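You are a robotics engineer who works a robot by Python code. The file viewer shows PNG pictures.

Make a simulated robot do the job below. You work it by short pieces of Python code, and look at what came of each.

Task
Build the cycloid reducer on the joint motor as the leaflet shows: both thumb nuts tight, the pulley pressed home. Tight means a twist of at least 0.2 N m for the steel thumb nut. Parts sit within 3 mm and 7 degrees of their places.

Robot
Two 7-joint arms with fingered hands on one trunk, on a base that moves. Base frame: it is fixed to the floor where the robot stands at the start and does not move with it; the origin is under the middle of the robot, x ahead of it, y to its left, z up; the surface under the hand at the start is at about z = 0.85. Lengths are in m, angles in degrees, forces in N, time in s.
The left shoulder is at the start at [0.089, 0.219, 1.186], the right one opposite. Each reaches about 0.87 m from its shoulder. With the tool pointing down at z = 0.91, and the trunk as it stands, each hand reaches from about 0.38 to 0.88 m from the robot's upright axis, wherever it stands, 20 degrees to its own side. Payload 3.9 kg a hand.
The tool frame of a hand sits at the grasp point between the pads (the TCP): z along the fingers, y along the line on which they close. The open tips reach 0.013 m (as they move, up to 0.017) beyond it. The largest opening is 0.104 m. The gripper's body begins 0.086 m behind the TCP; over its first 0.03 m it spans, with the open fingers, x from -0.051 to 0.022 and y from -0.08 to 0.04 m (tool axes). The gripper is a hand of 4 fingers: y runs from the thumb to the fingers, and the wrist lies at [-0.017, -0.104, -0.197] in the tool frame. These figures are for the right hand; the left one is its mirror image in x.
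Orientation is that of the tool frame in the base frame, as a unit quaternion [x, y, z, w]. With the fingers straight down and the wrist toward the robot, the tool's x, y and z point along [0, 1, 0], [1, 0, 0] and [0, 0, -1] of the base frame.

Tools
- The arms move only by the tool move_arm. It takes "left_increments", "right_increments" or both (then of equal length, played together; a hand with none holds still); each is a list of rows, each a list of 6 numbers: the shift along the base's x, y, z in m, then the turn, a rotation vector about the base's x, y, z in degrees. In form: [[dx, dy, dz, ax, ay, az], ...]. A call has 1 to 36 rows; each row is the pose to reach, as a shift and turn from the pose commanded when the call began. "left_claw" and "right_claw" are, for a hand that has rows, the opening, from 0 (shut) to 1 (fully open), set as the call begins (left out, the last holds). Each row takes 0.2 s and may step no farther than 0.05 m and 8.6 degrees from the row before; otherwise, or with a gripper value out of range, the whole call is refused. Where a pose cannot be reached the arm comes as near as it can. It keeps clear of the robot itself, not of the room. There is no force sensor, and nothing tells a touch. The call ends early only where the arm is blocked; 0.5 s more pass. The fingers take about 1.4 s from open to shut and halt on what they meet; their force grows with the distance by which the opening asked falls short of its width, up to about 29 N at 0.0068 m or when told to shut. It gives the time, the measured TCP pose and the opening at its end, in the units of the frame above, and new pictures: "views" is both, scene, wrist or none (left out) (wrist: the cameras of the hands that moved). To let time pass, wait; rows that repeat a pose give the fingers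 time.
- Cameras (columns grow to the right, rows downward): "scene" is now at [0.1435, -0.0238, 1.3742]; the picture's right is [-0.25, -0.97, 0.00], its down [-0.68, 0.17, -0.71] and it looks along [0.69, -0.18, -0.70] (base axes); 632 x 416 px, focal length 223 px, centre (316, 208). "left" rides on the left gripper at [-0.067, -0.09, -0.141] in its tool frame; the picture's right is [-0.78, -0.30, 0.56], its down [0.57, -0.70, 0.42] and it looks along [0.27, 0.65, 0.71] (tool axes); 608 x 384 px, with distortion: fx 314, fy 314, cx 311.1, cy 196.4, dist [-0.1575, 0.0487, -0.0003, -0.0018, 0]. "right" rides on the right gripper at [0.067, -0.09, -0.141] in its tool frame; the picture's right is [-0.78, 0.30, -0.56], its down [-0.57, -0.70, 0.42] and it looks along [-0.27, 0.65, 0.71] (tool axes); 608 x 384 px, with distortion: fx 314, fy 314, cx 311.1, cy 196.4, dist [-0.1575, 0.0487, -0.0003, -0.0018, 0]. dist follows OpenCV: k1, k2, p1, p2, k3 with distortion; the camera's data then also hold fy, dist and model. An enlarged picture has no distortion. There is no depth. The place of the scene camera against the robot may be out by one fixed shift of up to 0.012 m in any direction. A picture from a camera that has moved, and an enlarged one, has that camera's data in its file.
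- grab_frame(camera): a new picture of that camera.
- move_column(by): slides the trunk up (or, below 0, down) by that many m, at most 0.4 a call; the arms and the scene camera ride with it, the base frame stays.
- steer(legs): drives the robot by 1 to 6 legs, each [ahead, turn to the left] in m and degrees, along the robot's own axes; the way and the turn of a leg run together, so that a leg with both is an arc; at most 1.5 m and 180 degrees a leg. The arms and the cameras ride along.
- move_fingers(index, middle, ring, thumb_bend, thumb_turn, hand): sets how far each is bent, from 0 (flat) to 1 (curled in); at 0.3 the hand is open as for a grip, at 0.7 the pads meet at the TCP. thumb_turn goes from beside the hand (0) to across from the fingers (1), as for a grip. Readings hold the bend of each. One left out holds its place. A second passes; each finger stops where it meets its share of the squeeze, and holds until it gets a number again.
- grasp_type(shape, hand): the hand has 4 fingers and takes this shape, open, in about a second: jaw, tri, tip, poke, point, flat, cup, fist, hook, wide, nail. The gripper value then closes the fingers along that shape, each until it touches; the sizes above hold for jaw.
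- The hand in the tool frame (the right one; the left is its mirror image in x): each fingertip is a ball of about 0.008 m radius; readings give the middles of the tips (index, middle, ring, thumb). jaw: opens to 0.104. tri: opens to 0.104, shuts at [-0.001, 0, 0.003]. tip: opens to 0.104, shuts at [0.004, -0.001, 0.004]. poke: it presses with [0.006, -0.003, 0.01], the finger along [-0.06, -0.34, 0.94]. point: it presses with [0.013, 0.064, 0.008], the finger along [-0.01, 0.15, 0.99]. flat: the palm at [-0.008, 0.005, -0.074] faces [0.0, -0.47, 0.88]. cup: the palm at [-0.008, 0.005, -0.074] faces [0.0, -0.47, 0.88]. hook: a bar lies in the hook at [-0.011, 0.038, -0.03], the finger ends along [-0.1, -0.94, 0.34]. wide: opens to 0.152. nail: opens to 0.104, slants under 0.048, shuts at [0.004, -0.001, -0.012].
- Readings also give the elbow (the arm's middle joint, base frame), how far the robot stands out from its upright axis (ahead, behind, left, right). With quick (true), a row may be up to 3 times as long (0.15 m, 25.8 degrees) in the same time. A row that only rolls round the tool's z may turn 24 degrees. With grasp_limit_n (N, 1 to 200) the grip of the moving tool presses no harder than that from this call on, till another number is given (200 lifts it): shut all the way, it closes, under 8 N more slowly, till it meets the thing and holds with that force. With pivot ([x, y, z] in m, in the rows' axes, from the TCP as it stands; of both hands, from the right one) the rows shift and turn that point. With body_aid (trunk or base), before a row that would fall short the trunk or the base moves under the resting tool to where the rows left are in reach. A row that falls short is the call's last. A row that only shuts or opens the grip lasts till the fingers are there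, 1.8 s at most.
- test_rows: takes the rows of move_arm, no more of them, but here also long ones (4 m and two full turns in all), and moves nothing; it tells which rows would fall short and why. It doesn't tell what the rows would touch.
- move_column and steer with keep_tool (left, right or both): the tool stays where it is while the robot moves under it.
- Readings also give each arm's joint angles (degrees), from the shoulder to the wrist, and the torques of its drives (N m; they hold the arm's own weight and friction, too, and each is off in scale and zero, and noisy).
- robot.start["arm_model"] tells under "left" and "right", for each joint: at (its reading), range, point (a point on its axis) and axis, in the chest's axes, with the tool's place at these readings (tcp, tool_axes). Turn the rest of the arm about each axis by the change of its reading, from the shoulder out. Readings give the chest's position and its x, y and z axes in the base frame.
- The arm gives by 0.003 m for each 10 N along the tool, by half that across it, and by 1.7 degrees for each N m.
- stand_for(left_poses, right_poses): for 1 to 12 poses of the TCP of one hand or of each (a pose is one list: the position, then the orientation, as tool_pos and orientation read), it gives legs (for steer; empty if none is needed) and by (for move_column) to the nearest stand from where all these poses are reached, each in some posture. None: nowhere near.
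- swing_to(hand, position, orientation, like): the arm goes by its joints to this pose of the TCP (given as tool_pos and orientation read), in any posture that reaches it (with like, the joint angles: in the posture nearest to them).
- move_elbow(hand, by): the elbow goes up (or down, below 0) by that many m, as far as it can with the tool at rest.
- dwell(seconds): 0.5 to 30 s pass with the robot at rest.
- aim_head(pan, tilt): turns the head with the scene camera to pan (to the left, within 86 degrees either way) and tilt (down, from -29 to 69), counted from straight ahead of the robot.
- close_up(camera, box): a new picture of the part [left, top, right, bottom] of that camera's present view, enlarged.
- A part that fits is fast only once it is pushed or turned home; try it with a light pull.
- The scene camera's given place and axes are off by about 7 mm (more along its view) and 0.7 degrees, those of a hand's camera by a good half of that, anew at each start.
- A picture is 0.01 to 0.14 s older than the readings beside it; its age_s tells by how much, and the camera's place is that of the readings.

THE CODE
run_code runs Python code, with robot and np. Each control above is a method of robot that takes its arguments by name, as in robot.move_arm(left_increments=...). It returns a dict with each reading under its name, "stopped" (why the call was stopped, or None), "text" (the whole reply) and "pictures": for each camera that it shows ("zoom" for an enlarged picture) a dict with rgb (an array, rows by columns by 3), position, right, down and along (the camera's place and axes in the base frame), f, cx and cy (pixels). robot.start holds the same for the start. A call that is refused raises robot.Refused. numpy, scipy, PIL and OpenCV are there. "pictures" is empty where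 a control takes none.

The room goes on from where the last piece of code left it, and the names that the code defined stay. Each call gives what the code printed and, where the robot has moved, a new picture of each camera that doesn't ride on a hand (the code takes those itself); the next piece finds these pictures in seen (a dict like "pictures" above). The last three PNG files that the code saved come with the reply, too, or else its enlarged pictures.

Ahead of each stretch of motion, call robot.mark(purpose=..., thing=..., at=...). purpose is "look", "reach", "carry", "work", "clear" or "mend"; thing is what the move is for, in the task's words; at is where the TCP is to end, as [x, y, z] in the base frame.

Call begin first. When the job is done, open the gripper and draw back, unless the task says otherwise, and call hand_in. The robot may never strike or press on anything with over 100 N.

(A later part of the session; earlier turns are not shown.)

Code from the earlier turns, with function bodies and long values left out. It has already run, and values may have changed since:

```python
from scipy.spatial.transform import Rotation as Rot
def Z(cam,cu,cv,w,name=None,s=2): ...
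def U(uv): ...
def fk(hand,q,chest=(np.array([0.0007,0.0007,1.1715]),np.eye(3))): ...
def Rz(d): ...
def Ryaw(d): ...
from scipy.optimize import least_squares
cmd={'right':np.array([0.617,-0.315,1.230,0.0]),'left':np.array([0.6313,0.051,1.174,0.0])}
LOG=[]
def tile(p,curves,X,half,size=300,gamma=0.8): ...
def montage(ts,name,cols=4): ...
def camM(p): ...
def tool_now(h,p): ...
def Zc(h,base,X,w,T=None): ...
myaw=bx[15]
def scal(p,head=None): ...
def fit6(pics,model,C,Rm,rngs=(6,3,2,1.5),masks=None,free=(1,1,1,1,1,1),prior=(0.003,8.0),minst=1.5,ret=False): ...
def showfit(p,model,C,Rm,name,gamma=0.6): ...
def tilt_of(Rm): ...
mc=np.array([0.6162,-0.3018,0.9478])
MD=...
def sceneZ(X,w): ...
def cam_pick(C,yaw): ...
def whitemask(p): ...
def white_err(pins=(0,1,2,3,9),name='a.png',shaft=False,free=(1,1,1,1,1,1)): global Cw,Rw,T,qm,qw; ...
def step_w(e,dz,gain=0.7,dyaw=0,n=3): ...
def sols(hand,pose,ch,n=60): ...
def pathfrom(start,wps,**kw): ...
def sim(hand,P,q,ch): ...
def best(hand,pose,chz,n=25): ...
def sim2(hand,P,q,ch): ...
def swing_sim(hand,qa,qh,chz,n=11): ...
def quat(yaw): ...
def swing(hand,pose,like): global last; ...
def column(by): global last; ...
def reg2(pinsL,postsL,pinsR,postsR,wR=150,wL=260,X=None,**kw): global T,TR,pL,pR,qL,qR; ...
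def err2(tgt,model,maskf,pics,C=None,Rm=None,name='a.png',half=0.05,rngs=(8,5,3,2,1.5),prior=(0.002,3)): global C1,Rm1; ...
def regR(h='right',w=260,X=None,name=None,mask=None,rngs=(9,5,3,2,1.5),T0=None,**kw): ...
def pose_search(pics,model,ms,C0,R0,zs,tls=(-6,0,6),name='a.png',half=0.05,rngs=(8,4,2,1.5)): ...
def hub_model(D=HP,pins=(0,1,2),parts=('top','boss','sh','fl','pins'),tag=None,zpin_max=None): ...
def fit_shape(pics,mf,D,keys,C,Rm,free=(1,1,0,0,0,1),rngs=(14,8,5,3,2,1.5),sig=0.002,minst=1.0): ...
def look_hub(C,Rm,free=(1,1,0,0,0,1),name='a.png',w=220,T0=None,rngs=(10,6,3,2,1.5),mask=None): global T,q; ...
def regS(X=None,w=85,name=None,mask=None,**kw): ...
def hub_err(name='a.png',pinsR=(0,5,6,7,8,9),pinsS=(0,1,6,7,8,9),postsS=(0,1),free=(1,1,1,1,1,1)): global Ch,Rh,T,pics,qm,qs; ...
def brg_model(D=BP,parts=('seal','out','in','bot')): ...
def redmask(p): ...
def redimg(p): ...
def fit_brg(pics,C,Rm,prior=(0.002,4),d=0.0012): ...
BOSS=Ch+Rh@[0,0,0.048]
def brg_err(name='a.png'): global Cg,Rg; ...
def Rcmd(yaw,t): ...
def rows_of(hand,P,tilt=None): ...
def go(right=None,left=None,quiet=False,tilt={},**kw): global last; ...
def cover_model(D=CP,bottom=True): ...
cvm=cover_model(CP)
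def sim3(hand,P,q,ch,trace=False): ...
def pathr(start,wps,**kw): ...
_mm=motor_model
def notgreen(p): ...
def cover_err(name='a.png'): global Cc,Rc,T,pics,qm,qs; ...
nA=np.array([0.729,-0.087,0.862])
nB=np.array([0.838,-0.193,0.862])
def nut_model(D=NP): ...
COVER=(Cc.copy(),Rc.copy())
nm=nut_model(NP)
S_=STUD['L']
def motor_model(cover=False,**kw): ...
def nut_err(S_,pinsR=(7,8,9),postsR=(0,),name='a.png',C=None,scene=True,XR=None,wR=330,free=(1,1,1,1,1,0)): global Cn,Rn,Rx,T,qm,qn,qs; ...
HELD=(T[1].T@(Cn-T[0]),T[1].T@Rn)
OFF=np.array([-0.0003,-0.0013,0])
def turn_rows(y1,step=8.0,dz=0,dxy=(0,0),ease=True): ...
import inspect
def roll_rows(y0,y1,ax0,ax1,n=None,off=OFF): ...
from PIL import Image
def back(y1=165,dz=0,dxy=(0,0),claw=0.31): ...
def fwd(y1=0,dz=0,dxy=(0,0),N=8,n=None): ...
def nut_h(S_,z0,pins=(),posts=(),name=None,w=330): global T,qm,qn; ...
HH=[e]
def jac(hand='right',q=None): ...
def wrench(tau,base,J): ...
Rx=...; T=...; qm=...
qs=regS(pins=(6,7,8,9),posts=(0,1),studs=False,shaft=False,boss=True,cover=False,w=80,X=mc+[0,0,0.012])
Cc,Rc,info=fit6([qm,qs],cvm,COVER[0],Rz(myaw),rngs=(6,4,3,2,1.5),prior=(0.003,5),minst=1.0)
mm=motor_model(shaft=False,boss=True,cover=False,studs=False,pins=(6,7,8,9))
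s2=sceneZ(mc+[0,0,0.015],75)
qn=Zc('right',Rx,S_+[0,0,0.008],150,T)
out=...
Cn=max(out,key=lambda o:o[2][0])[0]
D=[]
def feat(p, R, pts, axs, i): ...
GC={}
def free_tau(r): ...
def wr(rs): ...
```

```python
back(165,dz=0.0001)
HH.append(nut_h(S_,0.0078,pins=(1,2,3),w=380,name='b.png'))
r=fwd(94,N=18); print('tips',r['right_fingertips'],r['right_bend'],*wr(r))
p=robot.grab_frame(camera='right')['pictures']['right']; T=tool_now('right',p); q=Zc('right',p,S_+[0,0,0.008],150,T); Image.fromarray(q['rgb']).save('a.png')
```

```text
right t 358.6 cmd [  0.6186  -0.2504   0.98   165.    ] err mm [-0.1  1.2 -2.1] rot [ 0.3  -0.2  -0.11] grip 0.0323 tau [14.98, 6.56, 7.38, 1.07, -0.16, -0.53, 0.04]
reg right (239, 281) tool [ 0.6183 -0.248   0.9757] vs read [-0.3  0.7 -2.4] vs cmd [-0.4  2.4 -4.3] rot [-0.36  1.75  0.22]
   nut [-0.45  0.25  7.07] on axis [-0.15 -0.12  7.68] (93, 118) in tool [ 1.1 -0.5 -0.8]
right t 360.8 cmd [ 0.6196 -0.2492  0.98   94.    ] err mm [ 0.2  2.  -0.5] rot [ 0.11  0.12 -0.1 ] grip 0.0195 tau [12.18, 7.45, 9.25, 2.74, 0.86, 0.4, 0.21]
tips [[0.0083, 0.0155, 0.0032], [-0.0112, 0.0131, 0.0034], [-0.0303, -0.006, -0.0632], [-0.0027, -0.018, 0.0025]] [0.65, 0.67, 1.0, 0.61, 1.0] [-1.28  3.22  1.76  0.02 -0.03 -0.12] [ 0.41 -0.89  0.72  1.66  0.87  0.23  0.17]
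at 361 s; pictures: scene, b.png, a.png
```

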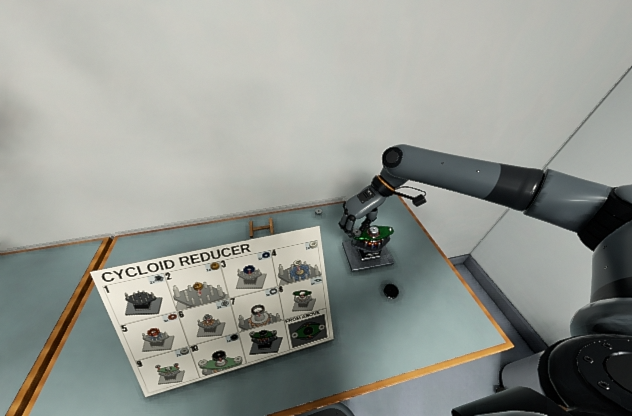

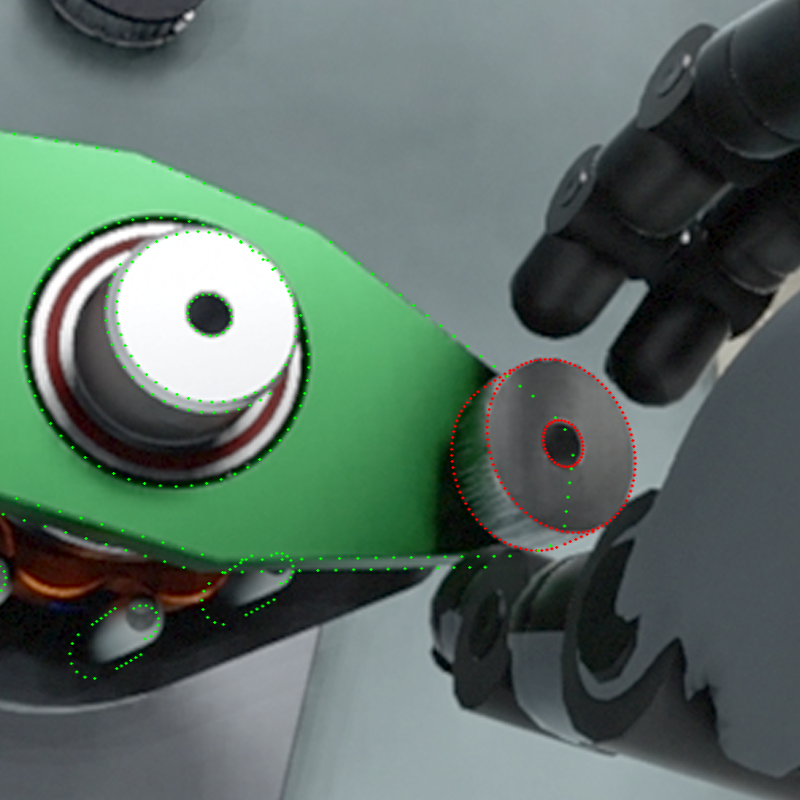

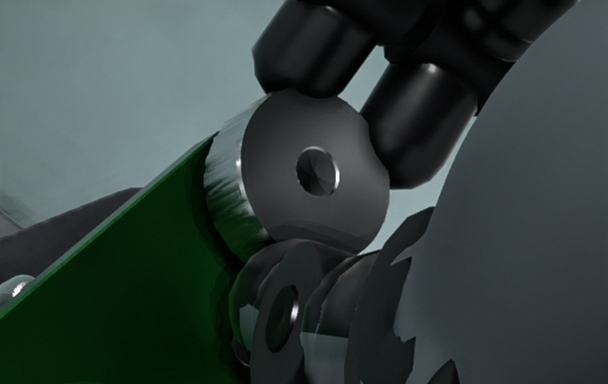

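```python
rs=[r]+[robot.dwell(seconds=0.5) for i in range(3)]
for x in rs: print(x['right_joint torques'],x['right_grip_width'],x['right_fingertips'][3],x['right_bend'])
print(*wr(rs)); last=rs[-1]
def nutpic(w=100):
    p=robot.grab_frame(camera='right')['pictures']['right']; T=tool_now('right',p); return Zc('right',p,T[0]+T[1]@[0.0005,-0.001,0.002],w,T)
def gam(a,g=0.55): return (255*(a/255.)**g).astype(np.uint8)
NPIC=[nutpic()]; Image.fromarray(gam(NPIC[0]['rgb'])).resize((1216,768),Image.BICUBIC).save('a.png')
```

```text
[12.18, 7.45, 9.25, 2.74, 0.86, 0.4, 0.21] 0.0195 [-0.0027, -0.018, 0.0025] [0.65, 0.67, 1.0, 0.61, 1.0]
[11.48, 8.04, 8.7, 2.46, 1.01, -0.14, 0.3] 0.0183 [-0.0027, -0.018, 0.0025] [0.64, 0.67, 1.0, 0.62, 1.0]
[11.91, 6.85, 7.9, 2.34, 0.98, -0.42, 0.36] 0.0181 [-0.0023, -0.0175, 0.0024] [0.64, 0.67, 1.0, 0.62, 1.0]
[11.58, 7.2, 8.27, 2.41, 0.98, -0.33, 0.43] 0.0181 [-0.0023, -0.0175, 0.0024] [0.64, 0.67, 1.0, 0.62, 1.0]
[-3.2   2.36  1.98  0.    0.   -0.17] [ 0.16 -0.99  0.03  1.44  0.96 -0.26  0.29]
at 362 s; pictures: scene, a.png
```

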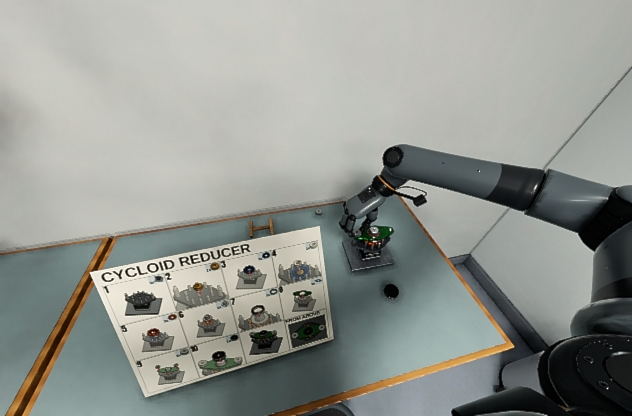

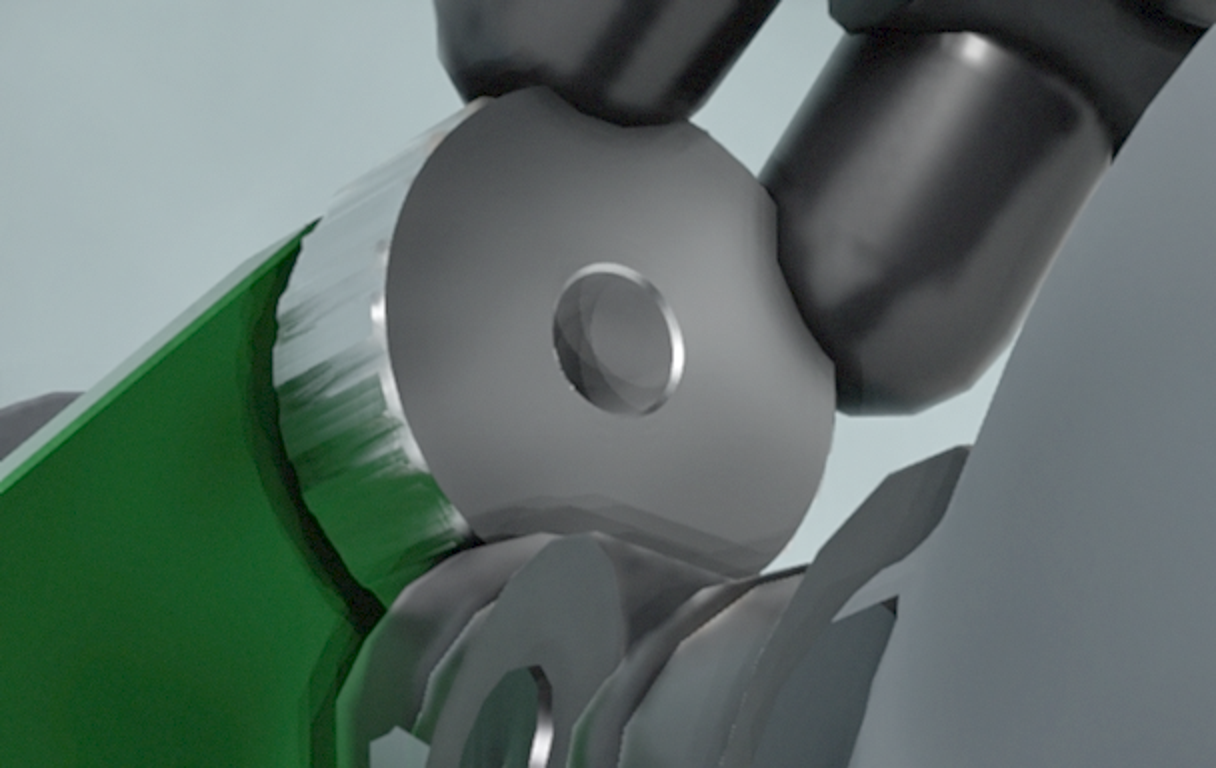

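```python
r=fwd(71,N=200); print('tips',r['right_fingertips'],r['right_bend'],*wr(r))
rs=[robot.dwell(seconds=0.5) for i in range(2)]; last=rs[-1]
for x in rs: print(x['right_joint torques'],x['right_grip_width'],x['right_fingertips'][3],x['right_bend'],*wr(x))
print(*wr([r]+rs))
NPIC.append(nutpic()); Image.fromarray(gam(NPIC[-1]['rgb'])).resize((1216,768),Image.BICUBIC).save('a.png')
qs=regS(pins=(5,6,7,8,9),posts=(0,1),studs=False,shaft=False,boss=True,cover=False,w=80,X=mc+[0,0,0.012],name='b.png')
print('camera turn needed',np.round(np.degrees(Rot.from_matrix(camM(qs)@camM(sceneZ(mc+[0,0,0.012],80)).T).as_rotvec()),2))
```

```text
right t 363.2 cmd [ 0.6201 -0.2491  0.98   71.    ] err mm [ 1.5 -0.2 -1.4] rot [ 0.19 -0.26 -0.  ] grip 0.0137 tau [9.58, 6.55, 8.29, 3.56, 0.91, 0.35, 0.5]
tips [[0.0081, 0.0165, 0.0036], [-0.0106, 0.0106, 0.0032], [-0.0297, -0.0048, -0.0639], [-0.002, -0.017, 0.0025]] [0.64, 0.68, 1.0, 0.62, 1.0] [-3.49  4.53  0.79 -0.   -0.02 -0.34] [-0.58 -1.96 -0.14  2.66  1.18 -0.03  0.48]
[10.13, 6.25, 8.22, 3.71, 1.04, 0.27, 0.48] 0.0131 [-0.002, -0.017, 0.0025] [0.63, 0.69, 1.0, 0.62, 1.0] [-4.09  4.81  1.44 -0.   -0.   -0.26] [-0.09 -2.27 -0.22  2.83  1.31 -0.13  0.45]
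[10.44, 5.72, 7.89, 3.93, 1.1, 0.16, 0.51] 0.0131 [-0.0012, -0.0167, 0.0022] [0.63, 0.69, 1.0, 0.62, 1.0] [-4.51  5.19  1.32 -0.03  0.02 -0.26] [ 0.21 -2.81 -0.55  3.06  1.37 -0.24  0.49]
[-4.03  4.86  1.15 -0.01 -0.   -0.29] [-0.18 -2.36 -0.31  2.87  1.29 -0.14  0.47]
reg scene (168, 192) [ 5.7  6.  -6.7]
camera turn needed [-0.74  0.12 -0.32]
at 364 s; pictures: scene, a.png, b.png
```

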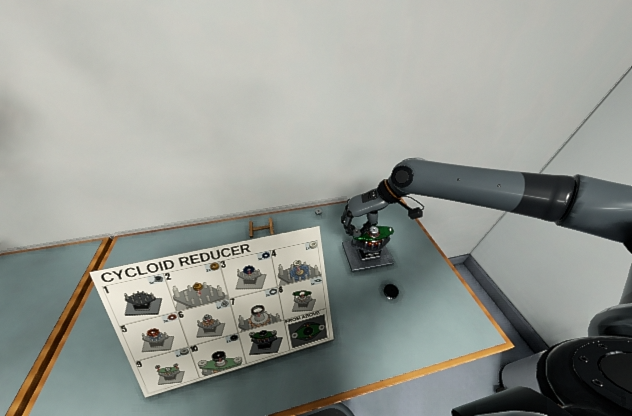

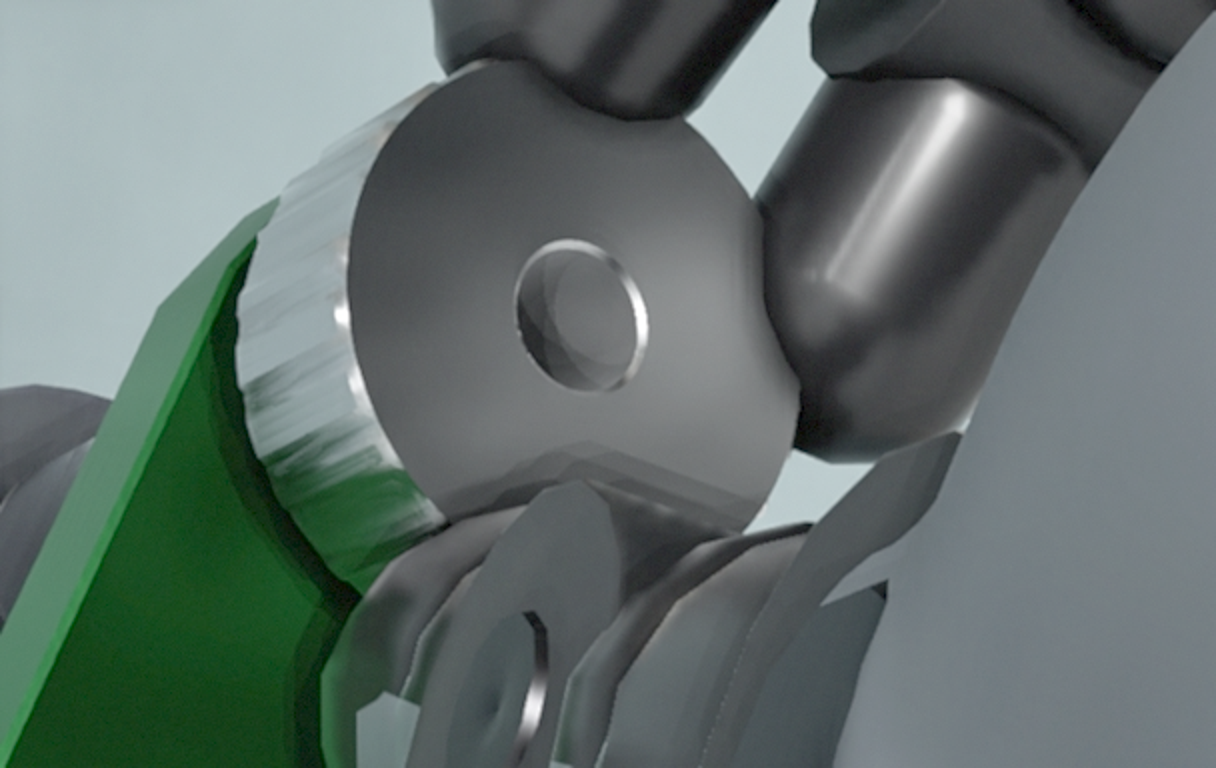

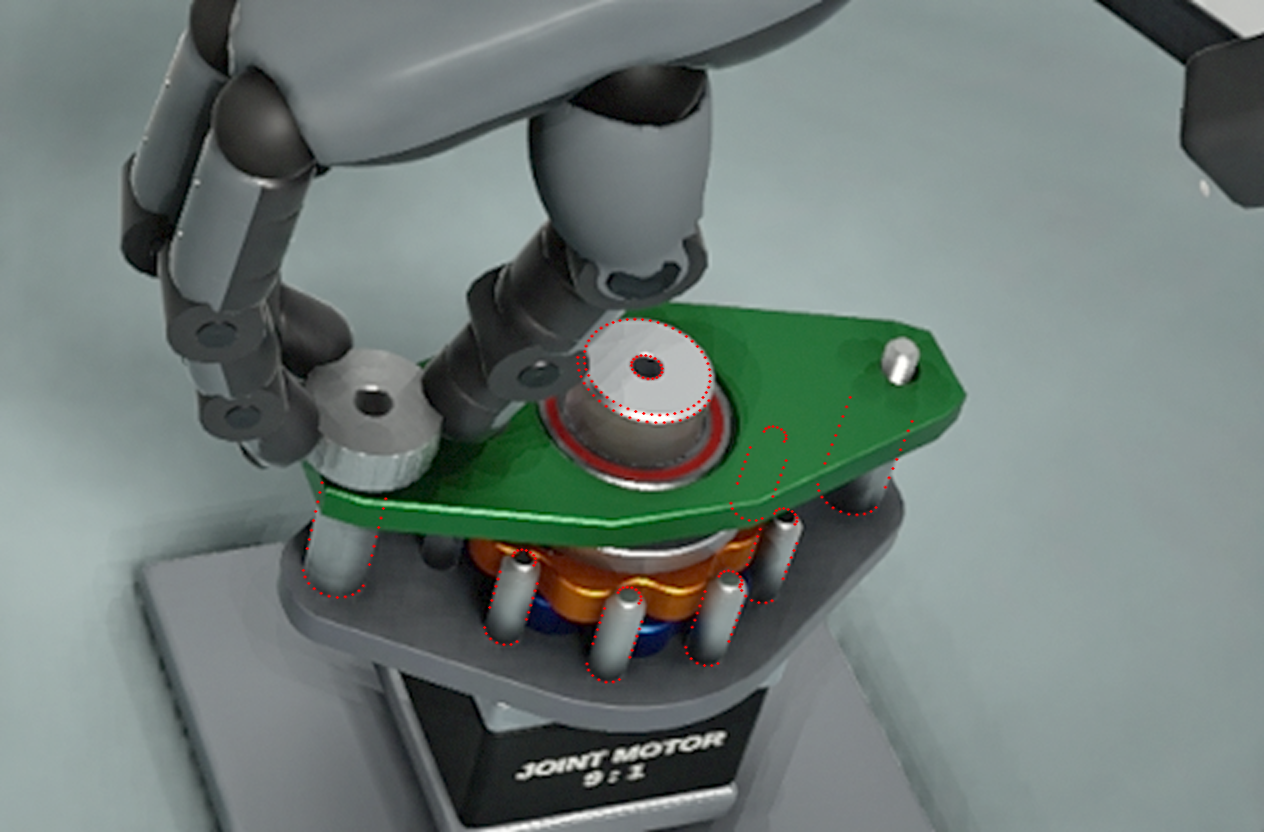

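```python
r=fwd(31,N=200); print('tips',r['right_fingertips'],r['right_bend'],*wr(r))
rs=[robot.dwell(seconds=0.5) for i in range(1)]; last=rs[-1]
for x in rs: print(x['right_joint torques'],x['right_grip_width'],x['right_fingertips'][3],x['right_bend'],*wr(x))
print(*wr([r]+rs))
NPIC.append(nutpic()); Image.fromarray(gam(NPIC[-1]['rgb'])).resize((1216,768),Image.BICUBIC).save('a.png')
qs=regS(pins=(5,6,7,8,9),posts=(0,1),studs=False,shaft=False,boss=True,cover=False,w=80,X=mc+[0,0,0.012],name='b.png')
print('camera turn needed',np.round(np.degrees(Rot.from_matrix(camM(qs)@camM(sceneZ(mc+[0,0,0.012],80)).T).as_rotvec()),2))
print(nA,nB,HELD)
```

```text
right t 365.7 cmd [ 0.6209 -0.2495  0.98   31.    ] err mm [ 0.3 -5.1 -1.8] rot [ 0.    0.   -0.33] grip 0.0109 tau [8.73, 1.31, 7.78, 9.18, 0.37, 2.94, 0.64]
tips [[0.0076, 0.0177, 0.0046], [-0.0104, 0.0019, -0.0021], [-0.0297, -0.0048, -0.0639], [-0.007, -0.0124, 0.0011]] [0.62, 0.73, 1.0, 0.65, 1.0] [-3.02 14.56 -1.06 -0.03 -0.03 -0.09] [ 0.   -7.23 -0.27  7.44  1.2   2.28  0.6 ]
[9.44, 2.02, 7.52, 8.21, 0.47, 2.99, 0.57] 0.0102 [-0.0061, -0.0117, 0.0011] [0.62, 0.73, 1.0, 0.65, 1.0] [-1.95 13.98 -1.68  0.06  0.01  0.01] [ 0.69 -6.53 -0.53  6.49  1.3   2.33  0.53]
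[-2.5  14.28 -1.37  0.02 -0.01 -0.04] [ 0.34 -6.89 -0.4   6.98  1.25  2.31  0.56]
reg scene (155, 176) [ 4.6  4.3 -7.1]
camera turn needed [-0.65  0.02 -0.19]
[ 0.729 -0.087  0.862] [ 0.838 -0.193  0.862] (array([-0.0005, -0.001 , -0.0011]), array([[-0.8661,  0.4999, -0.0011],
       [ 0.4999,  0.8661,  0.0042],
       [ 0.003 ,  0.0031, -1.    ]]))
at 366 s; pictures: scene, a.png, b.png
```

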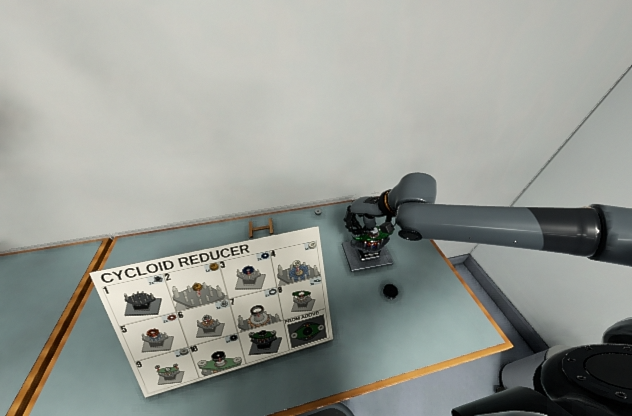

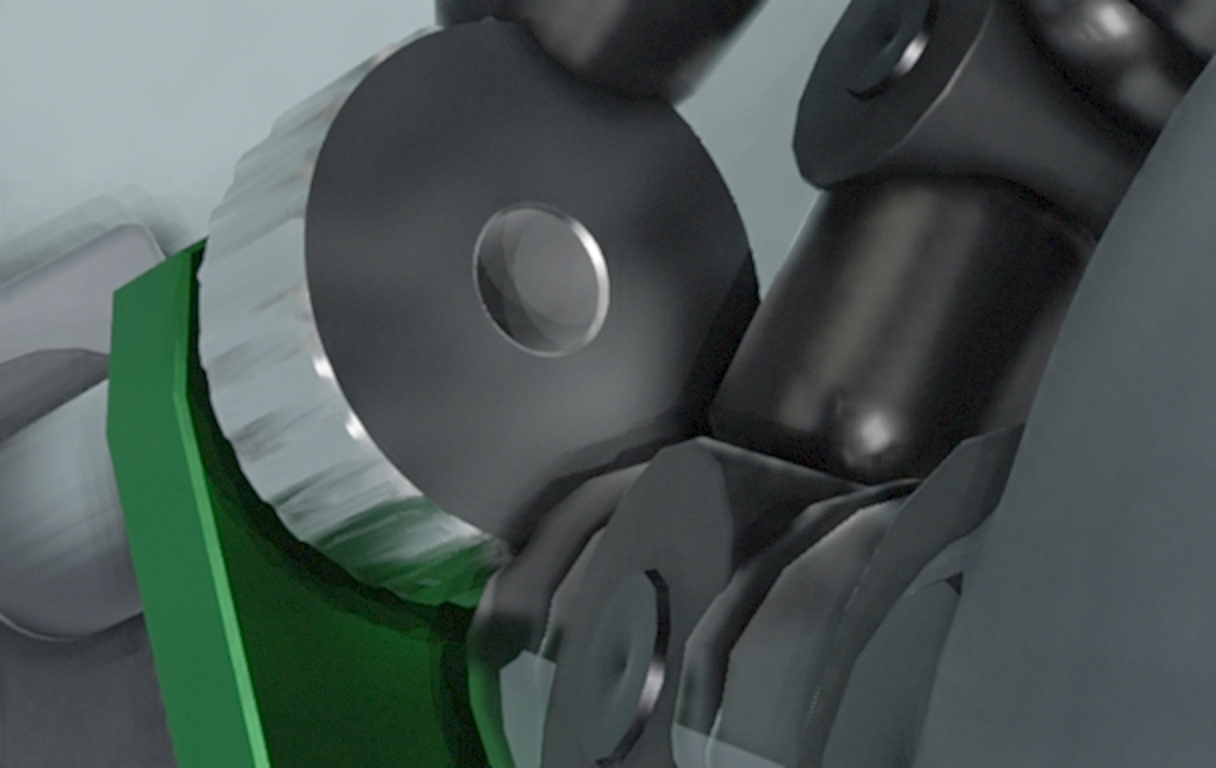

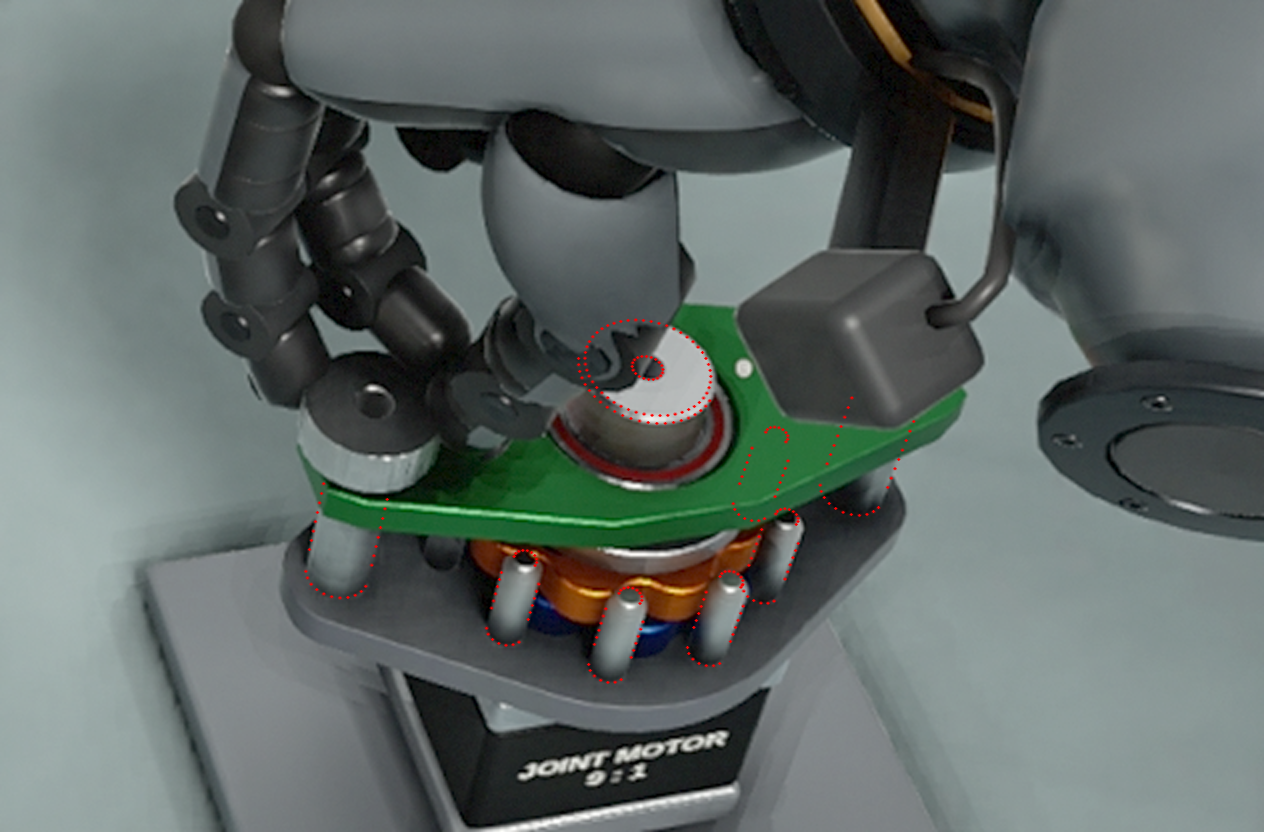

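```python
c=cmd['right'].copy(); a0=c[:3]+Ryaw(c[3])@OFF
P=np.vstack([c+[0,0,0.0002,0],c+[0,0,0.0003,0],roll_rows(c[3],54,a0,a0+[-0.0003,-0.0005,-0.0002])])
r=go(right=P,right_claw=0.31); print(*wr(r))
T,qm,Rx=regR('right',pins=(7,8,9),posts=[0],studs=False,shaft=False,boss=True,cover=False,w=330,X=0.45*S_+0.55*mc+[0,0,0.008])
qn=Zc('right',Rx,S_+[0,0,0.008],150,T); qs=regS(pins=(5,6,7,8,9),posts=(0,1),studs=False,shaft=False,boss=True,cover=False,w=80,X=mc+[0,0,0.012])
out=[fit6([qn,qs],nm,S_+[0,0,0.008+z],np.eye(3),rngs=(8,5,3,2,1.5),free=(1,1,1,0,0,0),prior=(0.002,3),minst=1.0) for z in (-0.0015,0,0.0015)]
Cn,_,info=max(out,key=lambda o:o[2][0]); print(np.round((Cn-S_)*1e3,2),info,'in tool',T[1].T@(Cn-T[0]))
montage([tile(p,[Cn+nm((p['position']-Cn))[0]],S_,0.035,700,0.6) for p in [qn,qs]],'a.png',2)
```

```text
right t 368.6 cmd [ 0.6202 -0.2497  0.9798 54.    ] err mm [-1.7  0.9 -2.2] rot [-0.04 -0.11  0.11] grip 0.0329 tau [10.25, 8.08, 8.37, 0.79, -0.59, 0.61, 0.07]
[-0.16 -0.25  0.46 -0.03  0.04 -0.01] [ 0.62 -0.42  0.06 -0.3  -0.03 -0.1   0.02]
reg right (112, 132) tool [ 0.6194 -0.2483  0.9762] vs read [ 1.3 -0.6 -1.9] vs cmd [-0.8  1.4 -3.6] rot [-0.49  0.2   0.19]
reg scene (136, 155) [ 4.5  4.8 -6.3]
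[0.48 0.25 7.51] (215, 277) in tool [-0.     -0.0006 -0.0001]
at 369 s; pictures: scene, a.png
```

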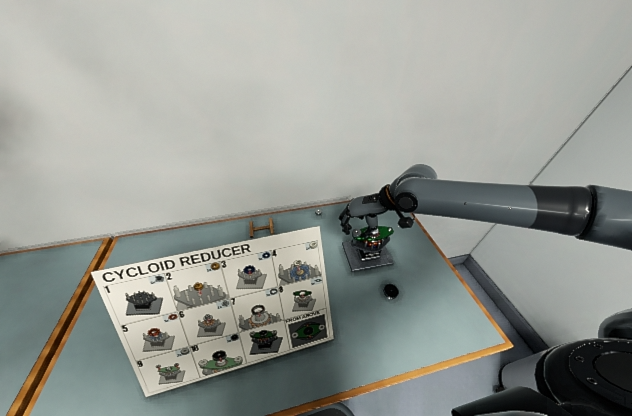

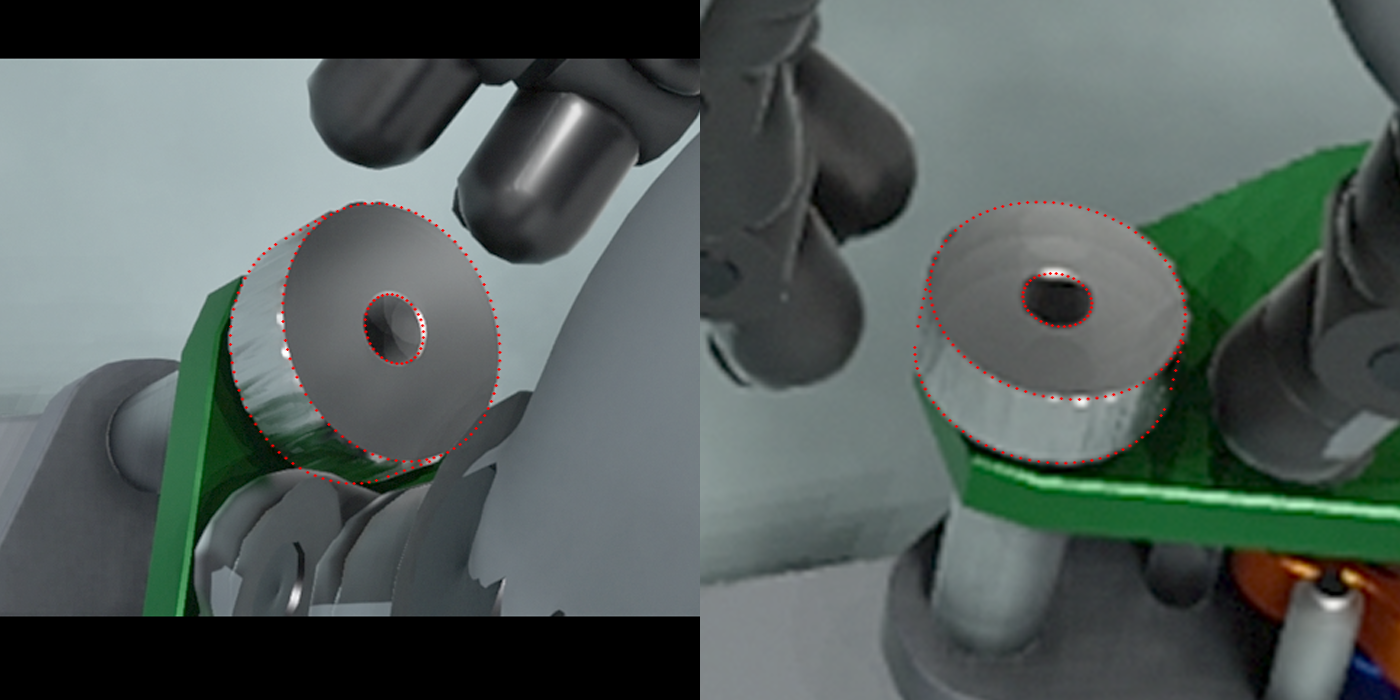

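```python
r=fwd(34,N=200,n=2); print('tips',r['right_fingertips'],r['right_bend'],*wr(r))
rs=[robot.dwell(seconds=0.5) for i in range(1)]; last=rs[-1]
for x in rs: print(x['right_joint torques'],x['right_grip_width'],x['right_fingertips'][3],x['right_bend'],*wr(x))
print(*wr([r]+rs))
NPIC.append(nutpic()); Image.fromarray(gam(NPIC[-1]['rgb'])).resize((1216,768),Image.BICUBIC).save('a.png')
```

```text
right t 370.1 cmd [ 0.6206 -0.25    0.9798 34.    ] err mm [-0.6  0.5 -1.7] rot [ 0.36 -0.06 -0.05] grip 0.0172 tau [8.87, 8.49, 8.01, 2.32, -0.76, 1.07, 0.08]
tips [[0.0076, 0.0144, 0.0043], [-0.0111, 0.0117, 0.0037], [-0.0301, -0.007, -0.0554], [-0.0002, -0.0199, 0.0027]] [0.65, 0.67, 0.96, 0.61, 1.0] [-0.24  1.52  0.43  0.04 -0.03  0.05] [-0.05 -0.02 -0.05  0.95  0.05  0.42  0.03]
[8.51, 7.87, 8.01, 2.86, -0.51, 1.11, 0.07] 0.015 [-0.0008, -0.0182, 0.001] [0.64, 0.68, 0.99, 0.61, 1.0] [-1.48  2.28  0.42  0.06 -0.01  0.12] [-0.41 -0.66 -0.05  1.5   0.3   0.46  0.02]
[-0.87  1.9   0.43  0.05 -0.02  0.09] [-0.23 -0.35 -0.05  1.23  0.18  0.44  0.03]
at 371 s; pictures: scene, a.png
```

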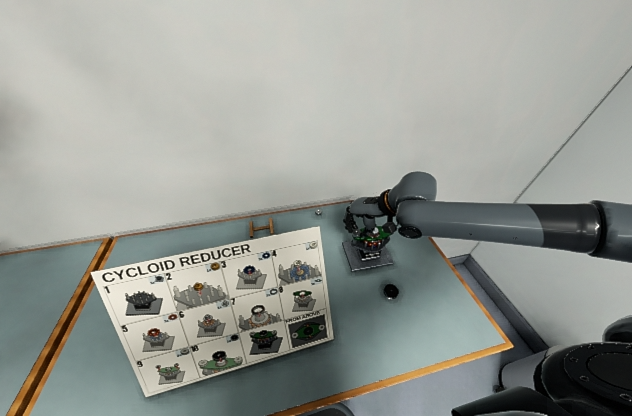

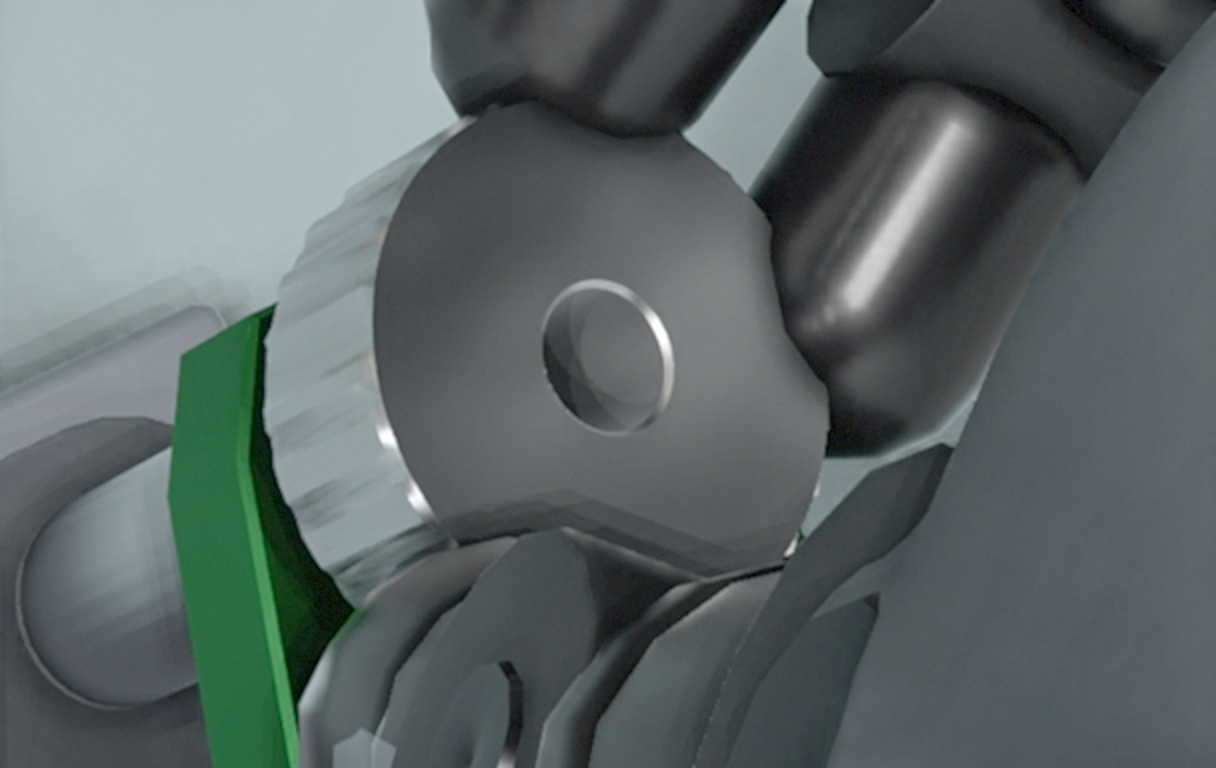

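```python
def twist(y1,n=2,dxy=(0,0)):
    c=cmd['right'].copy(); a0=c[:3]+Ryaw(c[3])@OFF
    return go(right=roll_rows(c[3],y1,a0,a0+[dxy[0],dxy[1],0],n))
r=twist(14); print('tips',r['right_fingertips'],r['right_bend'],*wr(r))
rs=[robot.dwell(seconds=0.5) for i in range(1)]; last=rs[-1]
for x in rs: print(x['right_joint torques'],x['right_grip_width'],x['right_fingertips'][3],x['right_bend'],*wr(x))
print(*wr([r]+rs))
NPIC.append(nutpic()); Image.fromarray(gam(NPIC[-1]['rgb'])).resize((1216,768),Image.BICUBIC).save('a.png')
```

```text
right t 371.8 cmd [ 0.6209 -0.2504  0.9798 14.    ] err mm [-0.1  1.2 -1.3] rot [0.07 0.09 0.22] grip 0.0127 tau [8.89, 7.37, 7.33, 2.32, -0.68, 0.5, 0.29]
tips [[0.0084, 0.0135, 0.0031], [-0.0109, 0.0119, 0.0037], [-0.0294, -0.0043, -0.0639], [-0.0056, -0.0178, 0.0014]] [0.66, 0.68, 1.0, 0.61, 1.0] [ 0.46  1.44 -1.49 -0.01  0.02 -0.26] [ 0.28 -0.93 -0.59  0.08  0.3   0.04  0.24]
[8.69, 7.58, 7.73, 3.06, -0.54, 0.9, 0.39] 0.0128 [-0.004, -0.0181, 0.0027] [0.65, 0.68, 1.0, 0.61, 1.0] [-0.25  2.59 -0.71  0.06  0.03 -0.27] [ 0.02 -0.72 -0.21  0.71  0.43  0.41  0.34]
[ 0.19  1.97 -1.2   0.02  0.03 -0.27] [ 0.12 -0.82 -0.41  0.34  0.36  0.21  0.29]
at 372 s; pictures: scene, a.png
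```

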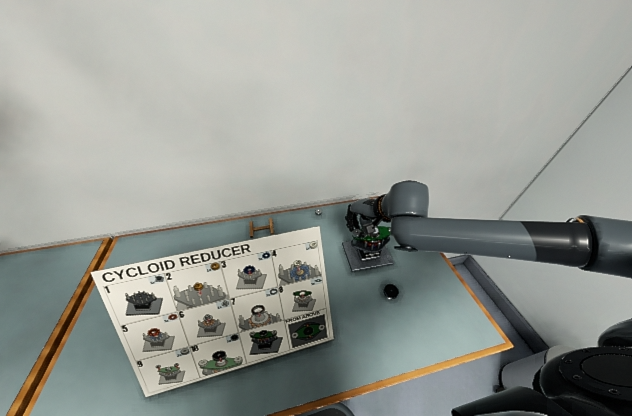

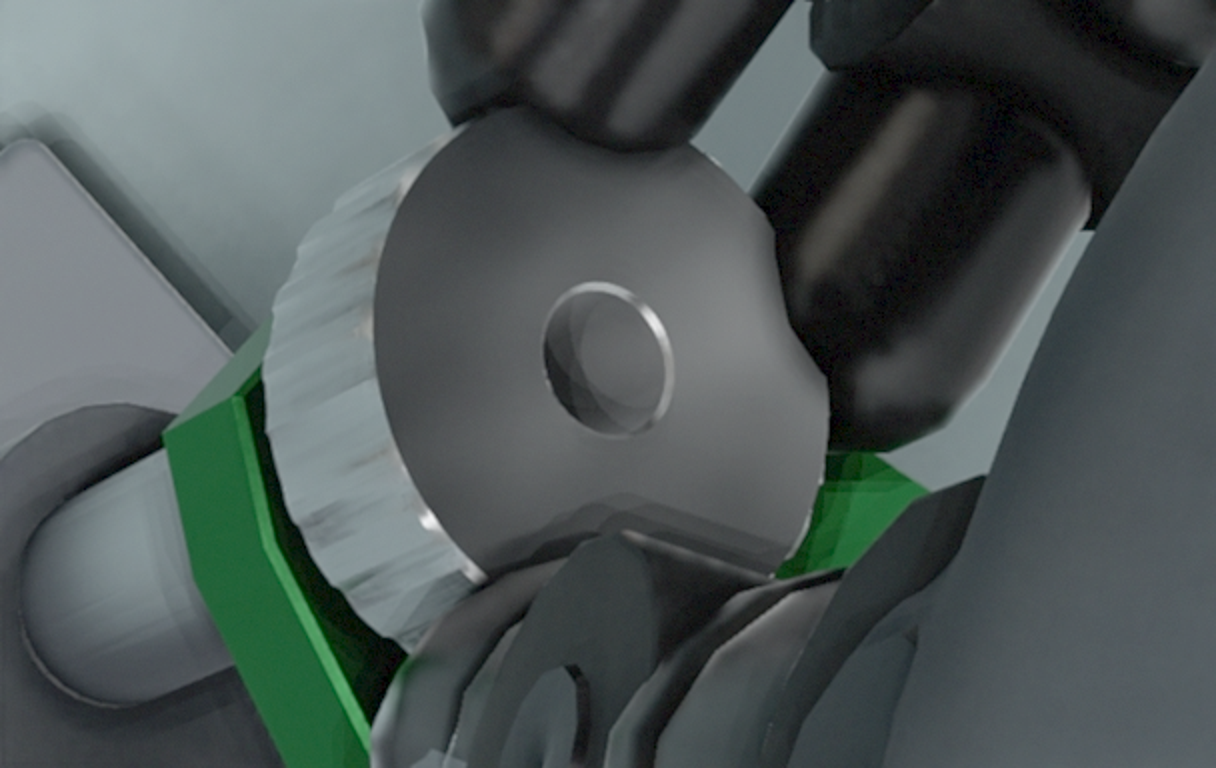

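```python
r=twist(2,n=1); print('tips',r['right_fingertips'],r['right_bend'],*wr(r))
qs=sceneZ(nB,60); Image.fromarray(qs['rgb']).save('a.png')
out=[fit6([qs],nm,np.r_[nB[:2],0.864]+[a,b,0],np.eye(3),rngs=(12,8,5,3,2,1.5),free=(1,1,0,0,0,0),prior=(0.01,3),minst=1.0) for a in (-0.006,0,0.006) for b in (-0.006,0,0.006)]
Cb,_,info=max(out,key=lambda o:o[2][0]); print(Cb,info); showfit(qs,nm,Cb,np.eye(3),'b.png')
for l in LOG[-60:]:
    r_=l['r']; print(r_['time'],np.round(l['cmd']['right'],4),r_.get('right_tool_pos'),r_.get('right_grip_width'),r_['chest position'][2]) if r_['time']<283 and r_['time']>245 else None
```

```text
right t 373.0 cmd [ 0.621  -0.2506  0.9798  2.    ] err mm [-1.4 -4.9 -1.3] rot [-0.16 -0.    0.03] grip 0.0106 tau [11.15, 1.73, 8.53, 7.48, -0.77, 3.2, 0.73]
tips [[0.0078, 0.0171, 0.0043], [-0.0105, -0.0005, -0.0009], [-0.0294, -0.0043, -0.0639], [-0.0023, -0.0162, 0.0007]] [0.63, 0.73, 1.0, 0.62, 1.0] [ 3.97 13.75 -1.7  -0.   -0.   -0.21] [ 2.57 -6.29  0.69  4.75  0.31  2.87  0.69]
[ 0.8344 -0.192   0.864 ] (130, 149)
250.7 [ 0.8097  0.0301  0.891  -1.3   ] [0.8092, 0.0324, 0.891] 0.061 0.9801
251.8 [ 0.8106  0.0275  0.869  -1.1   ] [0.8085, 0.0307, 0.8674] 0.061 0.98
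253.1 [ 0.8106  0.0275  0.869  -1.1   ] [0.8088, 0.0283, 0.8689] 0.0464 0.98
254.3 [ 0.8106  0.0275  0.891  -1.1   ] [0.811, 0.0303, 0.8894] 0.0457 0.98
258.2 [ 0.6173 -0.3006  0.9813 -1.8047] [0.6181, -0.2973, 0.9794] 0.0447 0.9802
258.8 [ 0.6177 -0.3019  0.9803 -3.0047] [0.6172, -0.3002, 0.9788] 0.0447 0.9802
259.7 [ 0.6177 -0.3021  0.9738 -3.0047] [0.6165, -0.3001, 0.9723] 0.0447 0.9802
260.9 [ 0.6179 -0.302   0.964  -2.8047] [0.6184, -0.3007, 0.9638] 0.0451 0.9802
261.3 [ 0.6182 -0.302   0.9622 -2.8047] [0.6185, -0.3006, 0.9636] 0.0451 0.9802
262.8 [ 0.6182 -0.302   0.9972 -2.8047] [0.6165, -0.3005, 0.9971] 0.0607 0.9802
270.9 [ 0.729 -0.087  0.89  60.   ] [0.7275, -0.0838, 0.8873] 0.0368 1.2794
272.1 [ 0.73   -0.0873  0.8632 60.    ] [0.7282, -0.0834, 0.8633] 0.0369 1.2795
272.8 [ 0.73   -0.0873  0.8632 60.    ] [0.73, -0.0842, 0.8635] 0.0228 1.2795
274.1 [ 0.73   -0.0873  0.8882 60.    ] [0.7293, -0.0841, 0.8868] 0.0185 1.2794
276.6 [ 0.6177 -0.2483  0.9886 60.    ] [0.6155, -0.2455, 0.9863] 0.0185 1.2816
277.3 [ 0.6204 -0.249   0.9868 60.    ] [0.6191, -0.2473, 0.9858] 0.0185 1.2816
278.3 [ 0.6204 -0.2491  0.9823 60.    ] [0.6184, -0.2472, 0.9804] 0.0185 1.2805
279.0 [ 0.6204 -0.2492  0.9803 60.    ] [0.6191, -0.247, 0.9799] 0.0187 1.2802
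281.2 [ 0.6213 -0.2502  0.9801  0.    ] [0.6202, -0.2486, 0.9813] 0.016 1.2817
281.9 [ 0.6213 -0.2502  0.9841  0.    ] [0.6201, -0.2485, 0.9822] 0.0159 1.2817
282.5 [ 0.6213 -0.2502  0.9866  0.    ] [0.6208, -0.2466, 0.9845] 0.0155 1.2809
at 373 s; pictures: scene, a.png, b.png
```

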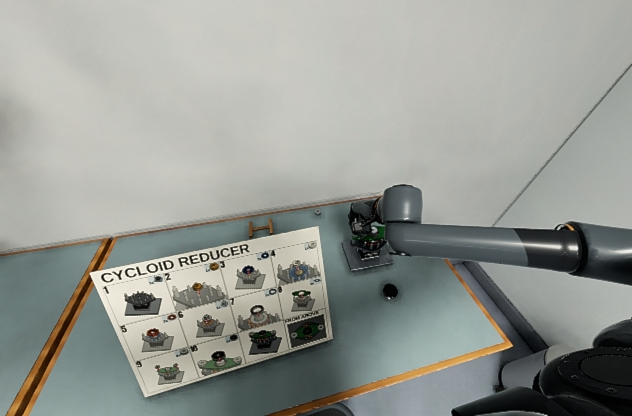

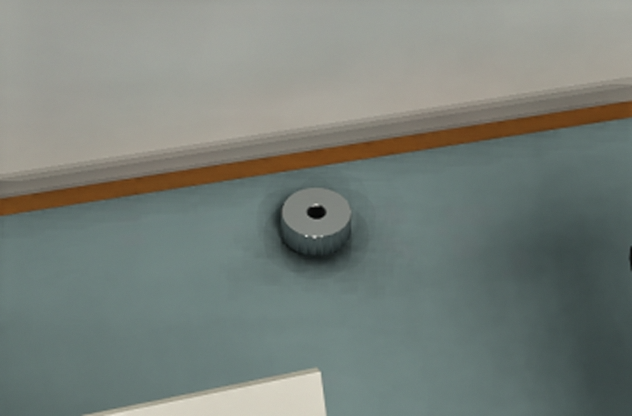

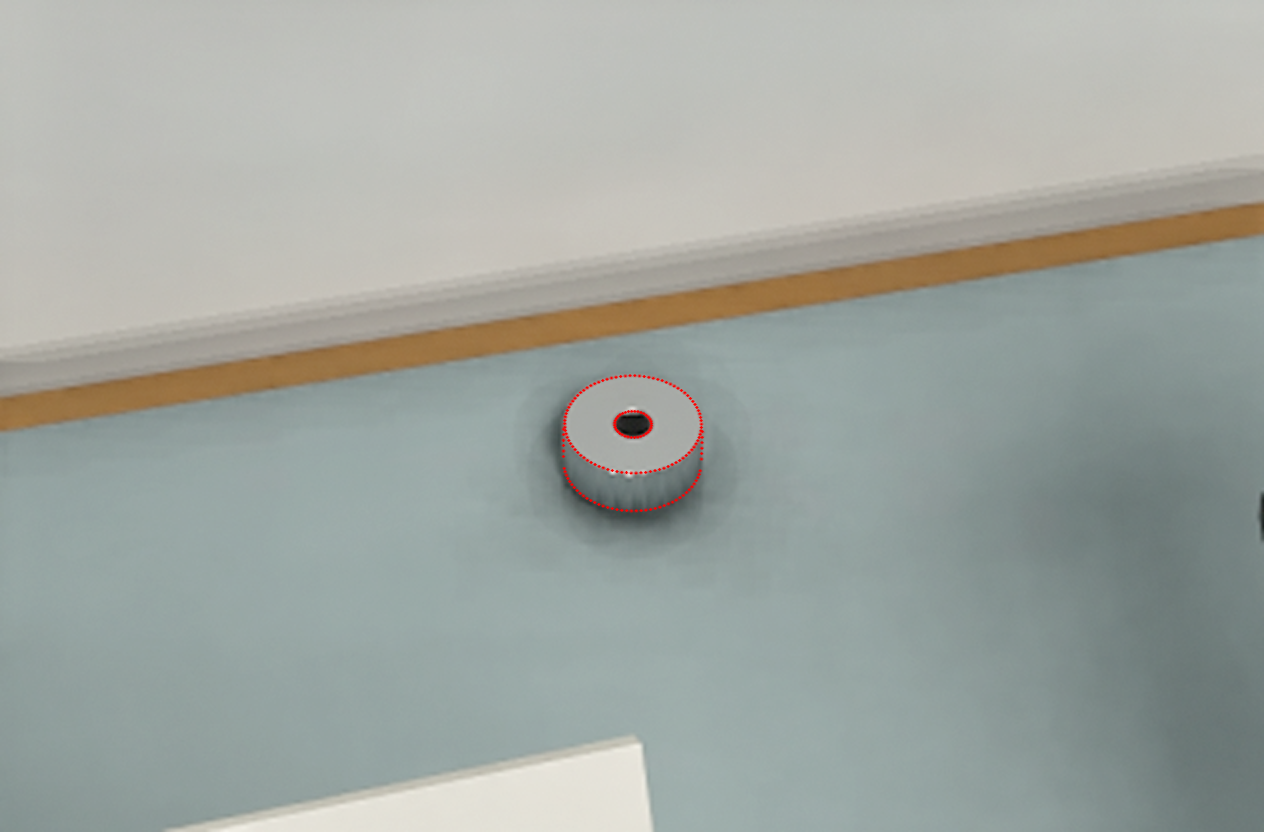

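```python
ps=scal(robot.grab_frame(camera='scene')['pictures']['scene'])
z1=scal(Z('scene',462,268,80)); Image.fromarray(gam(z1['rgb'],0.7)).resize((1264,832),Image.BICUBIC).save('a.png')
z2=scal(Z('scene',350,195,130)); Image.fromarray(gam(z2['rgb'],0.9)).resize((1264,832),Image.BICUBIC).save('b.png')
print(ps['position'])
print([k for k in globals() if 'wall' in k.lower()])
```

```text
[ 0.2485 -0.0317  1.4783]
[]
at 373 s; pictures: a.png, b.png
```

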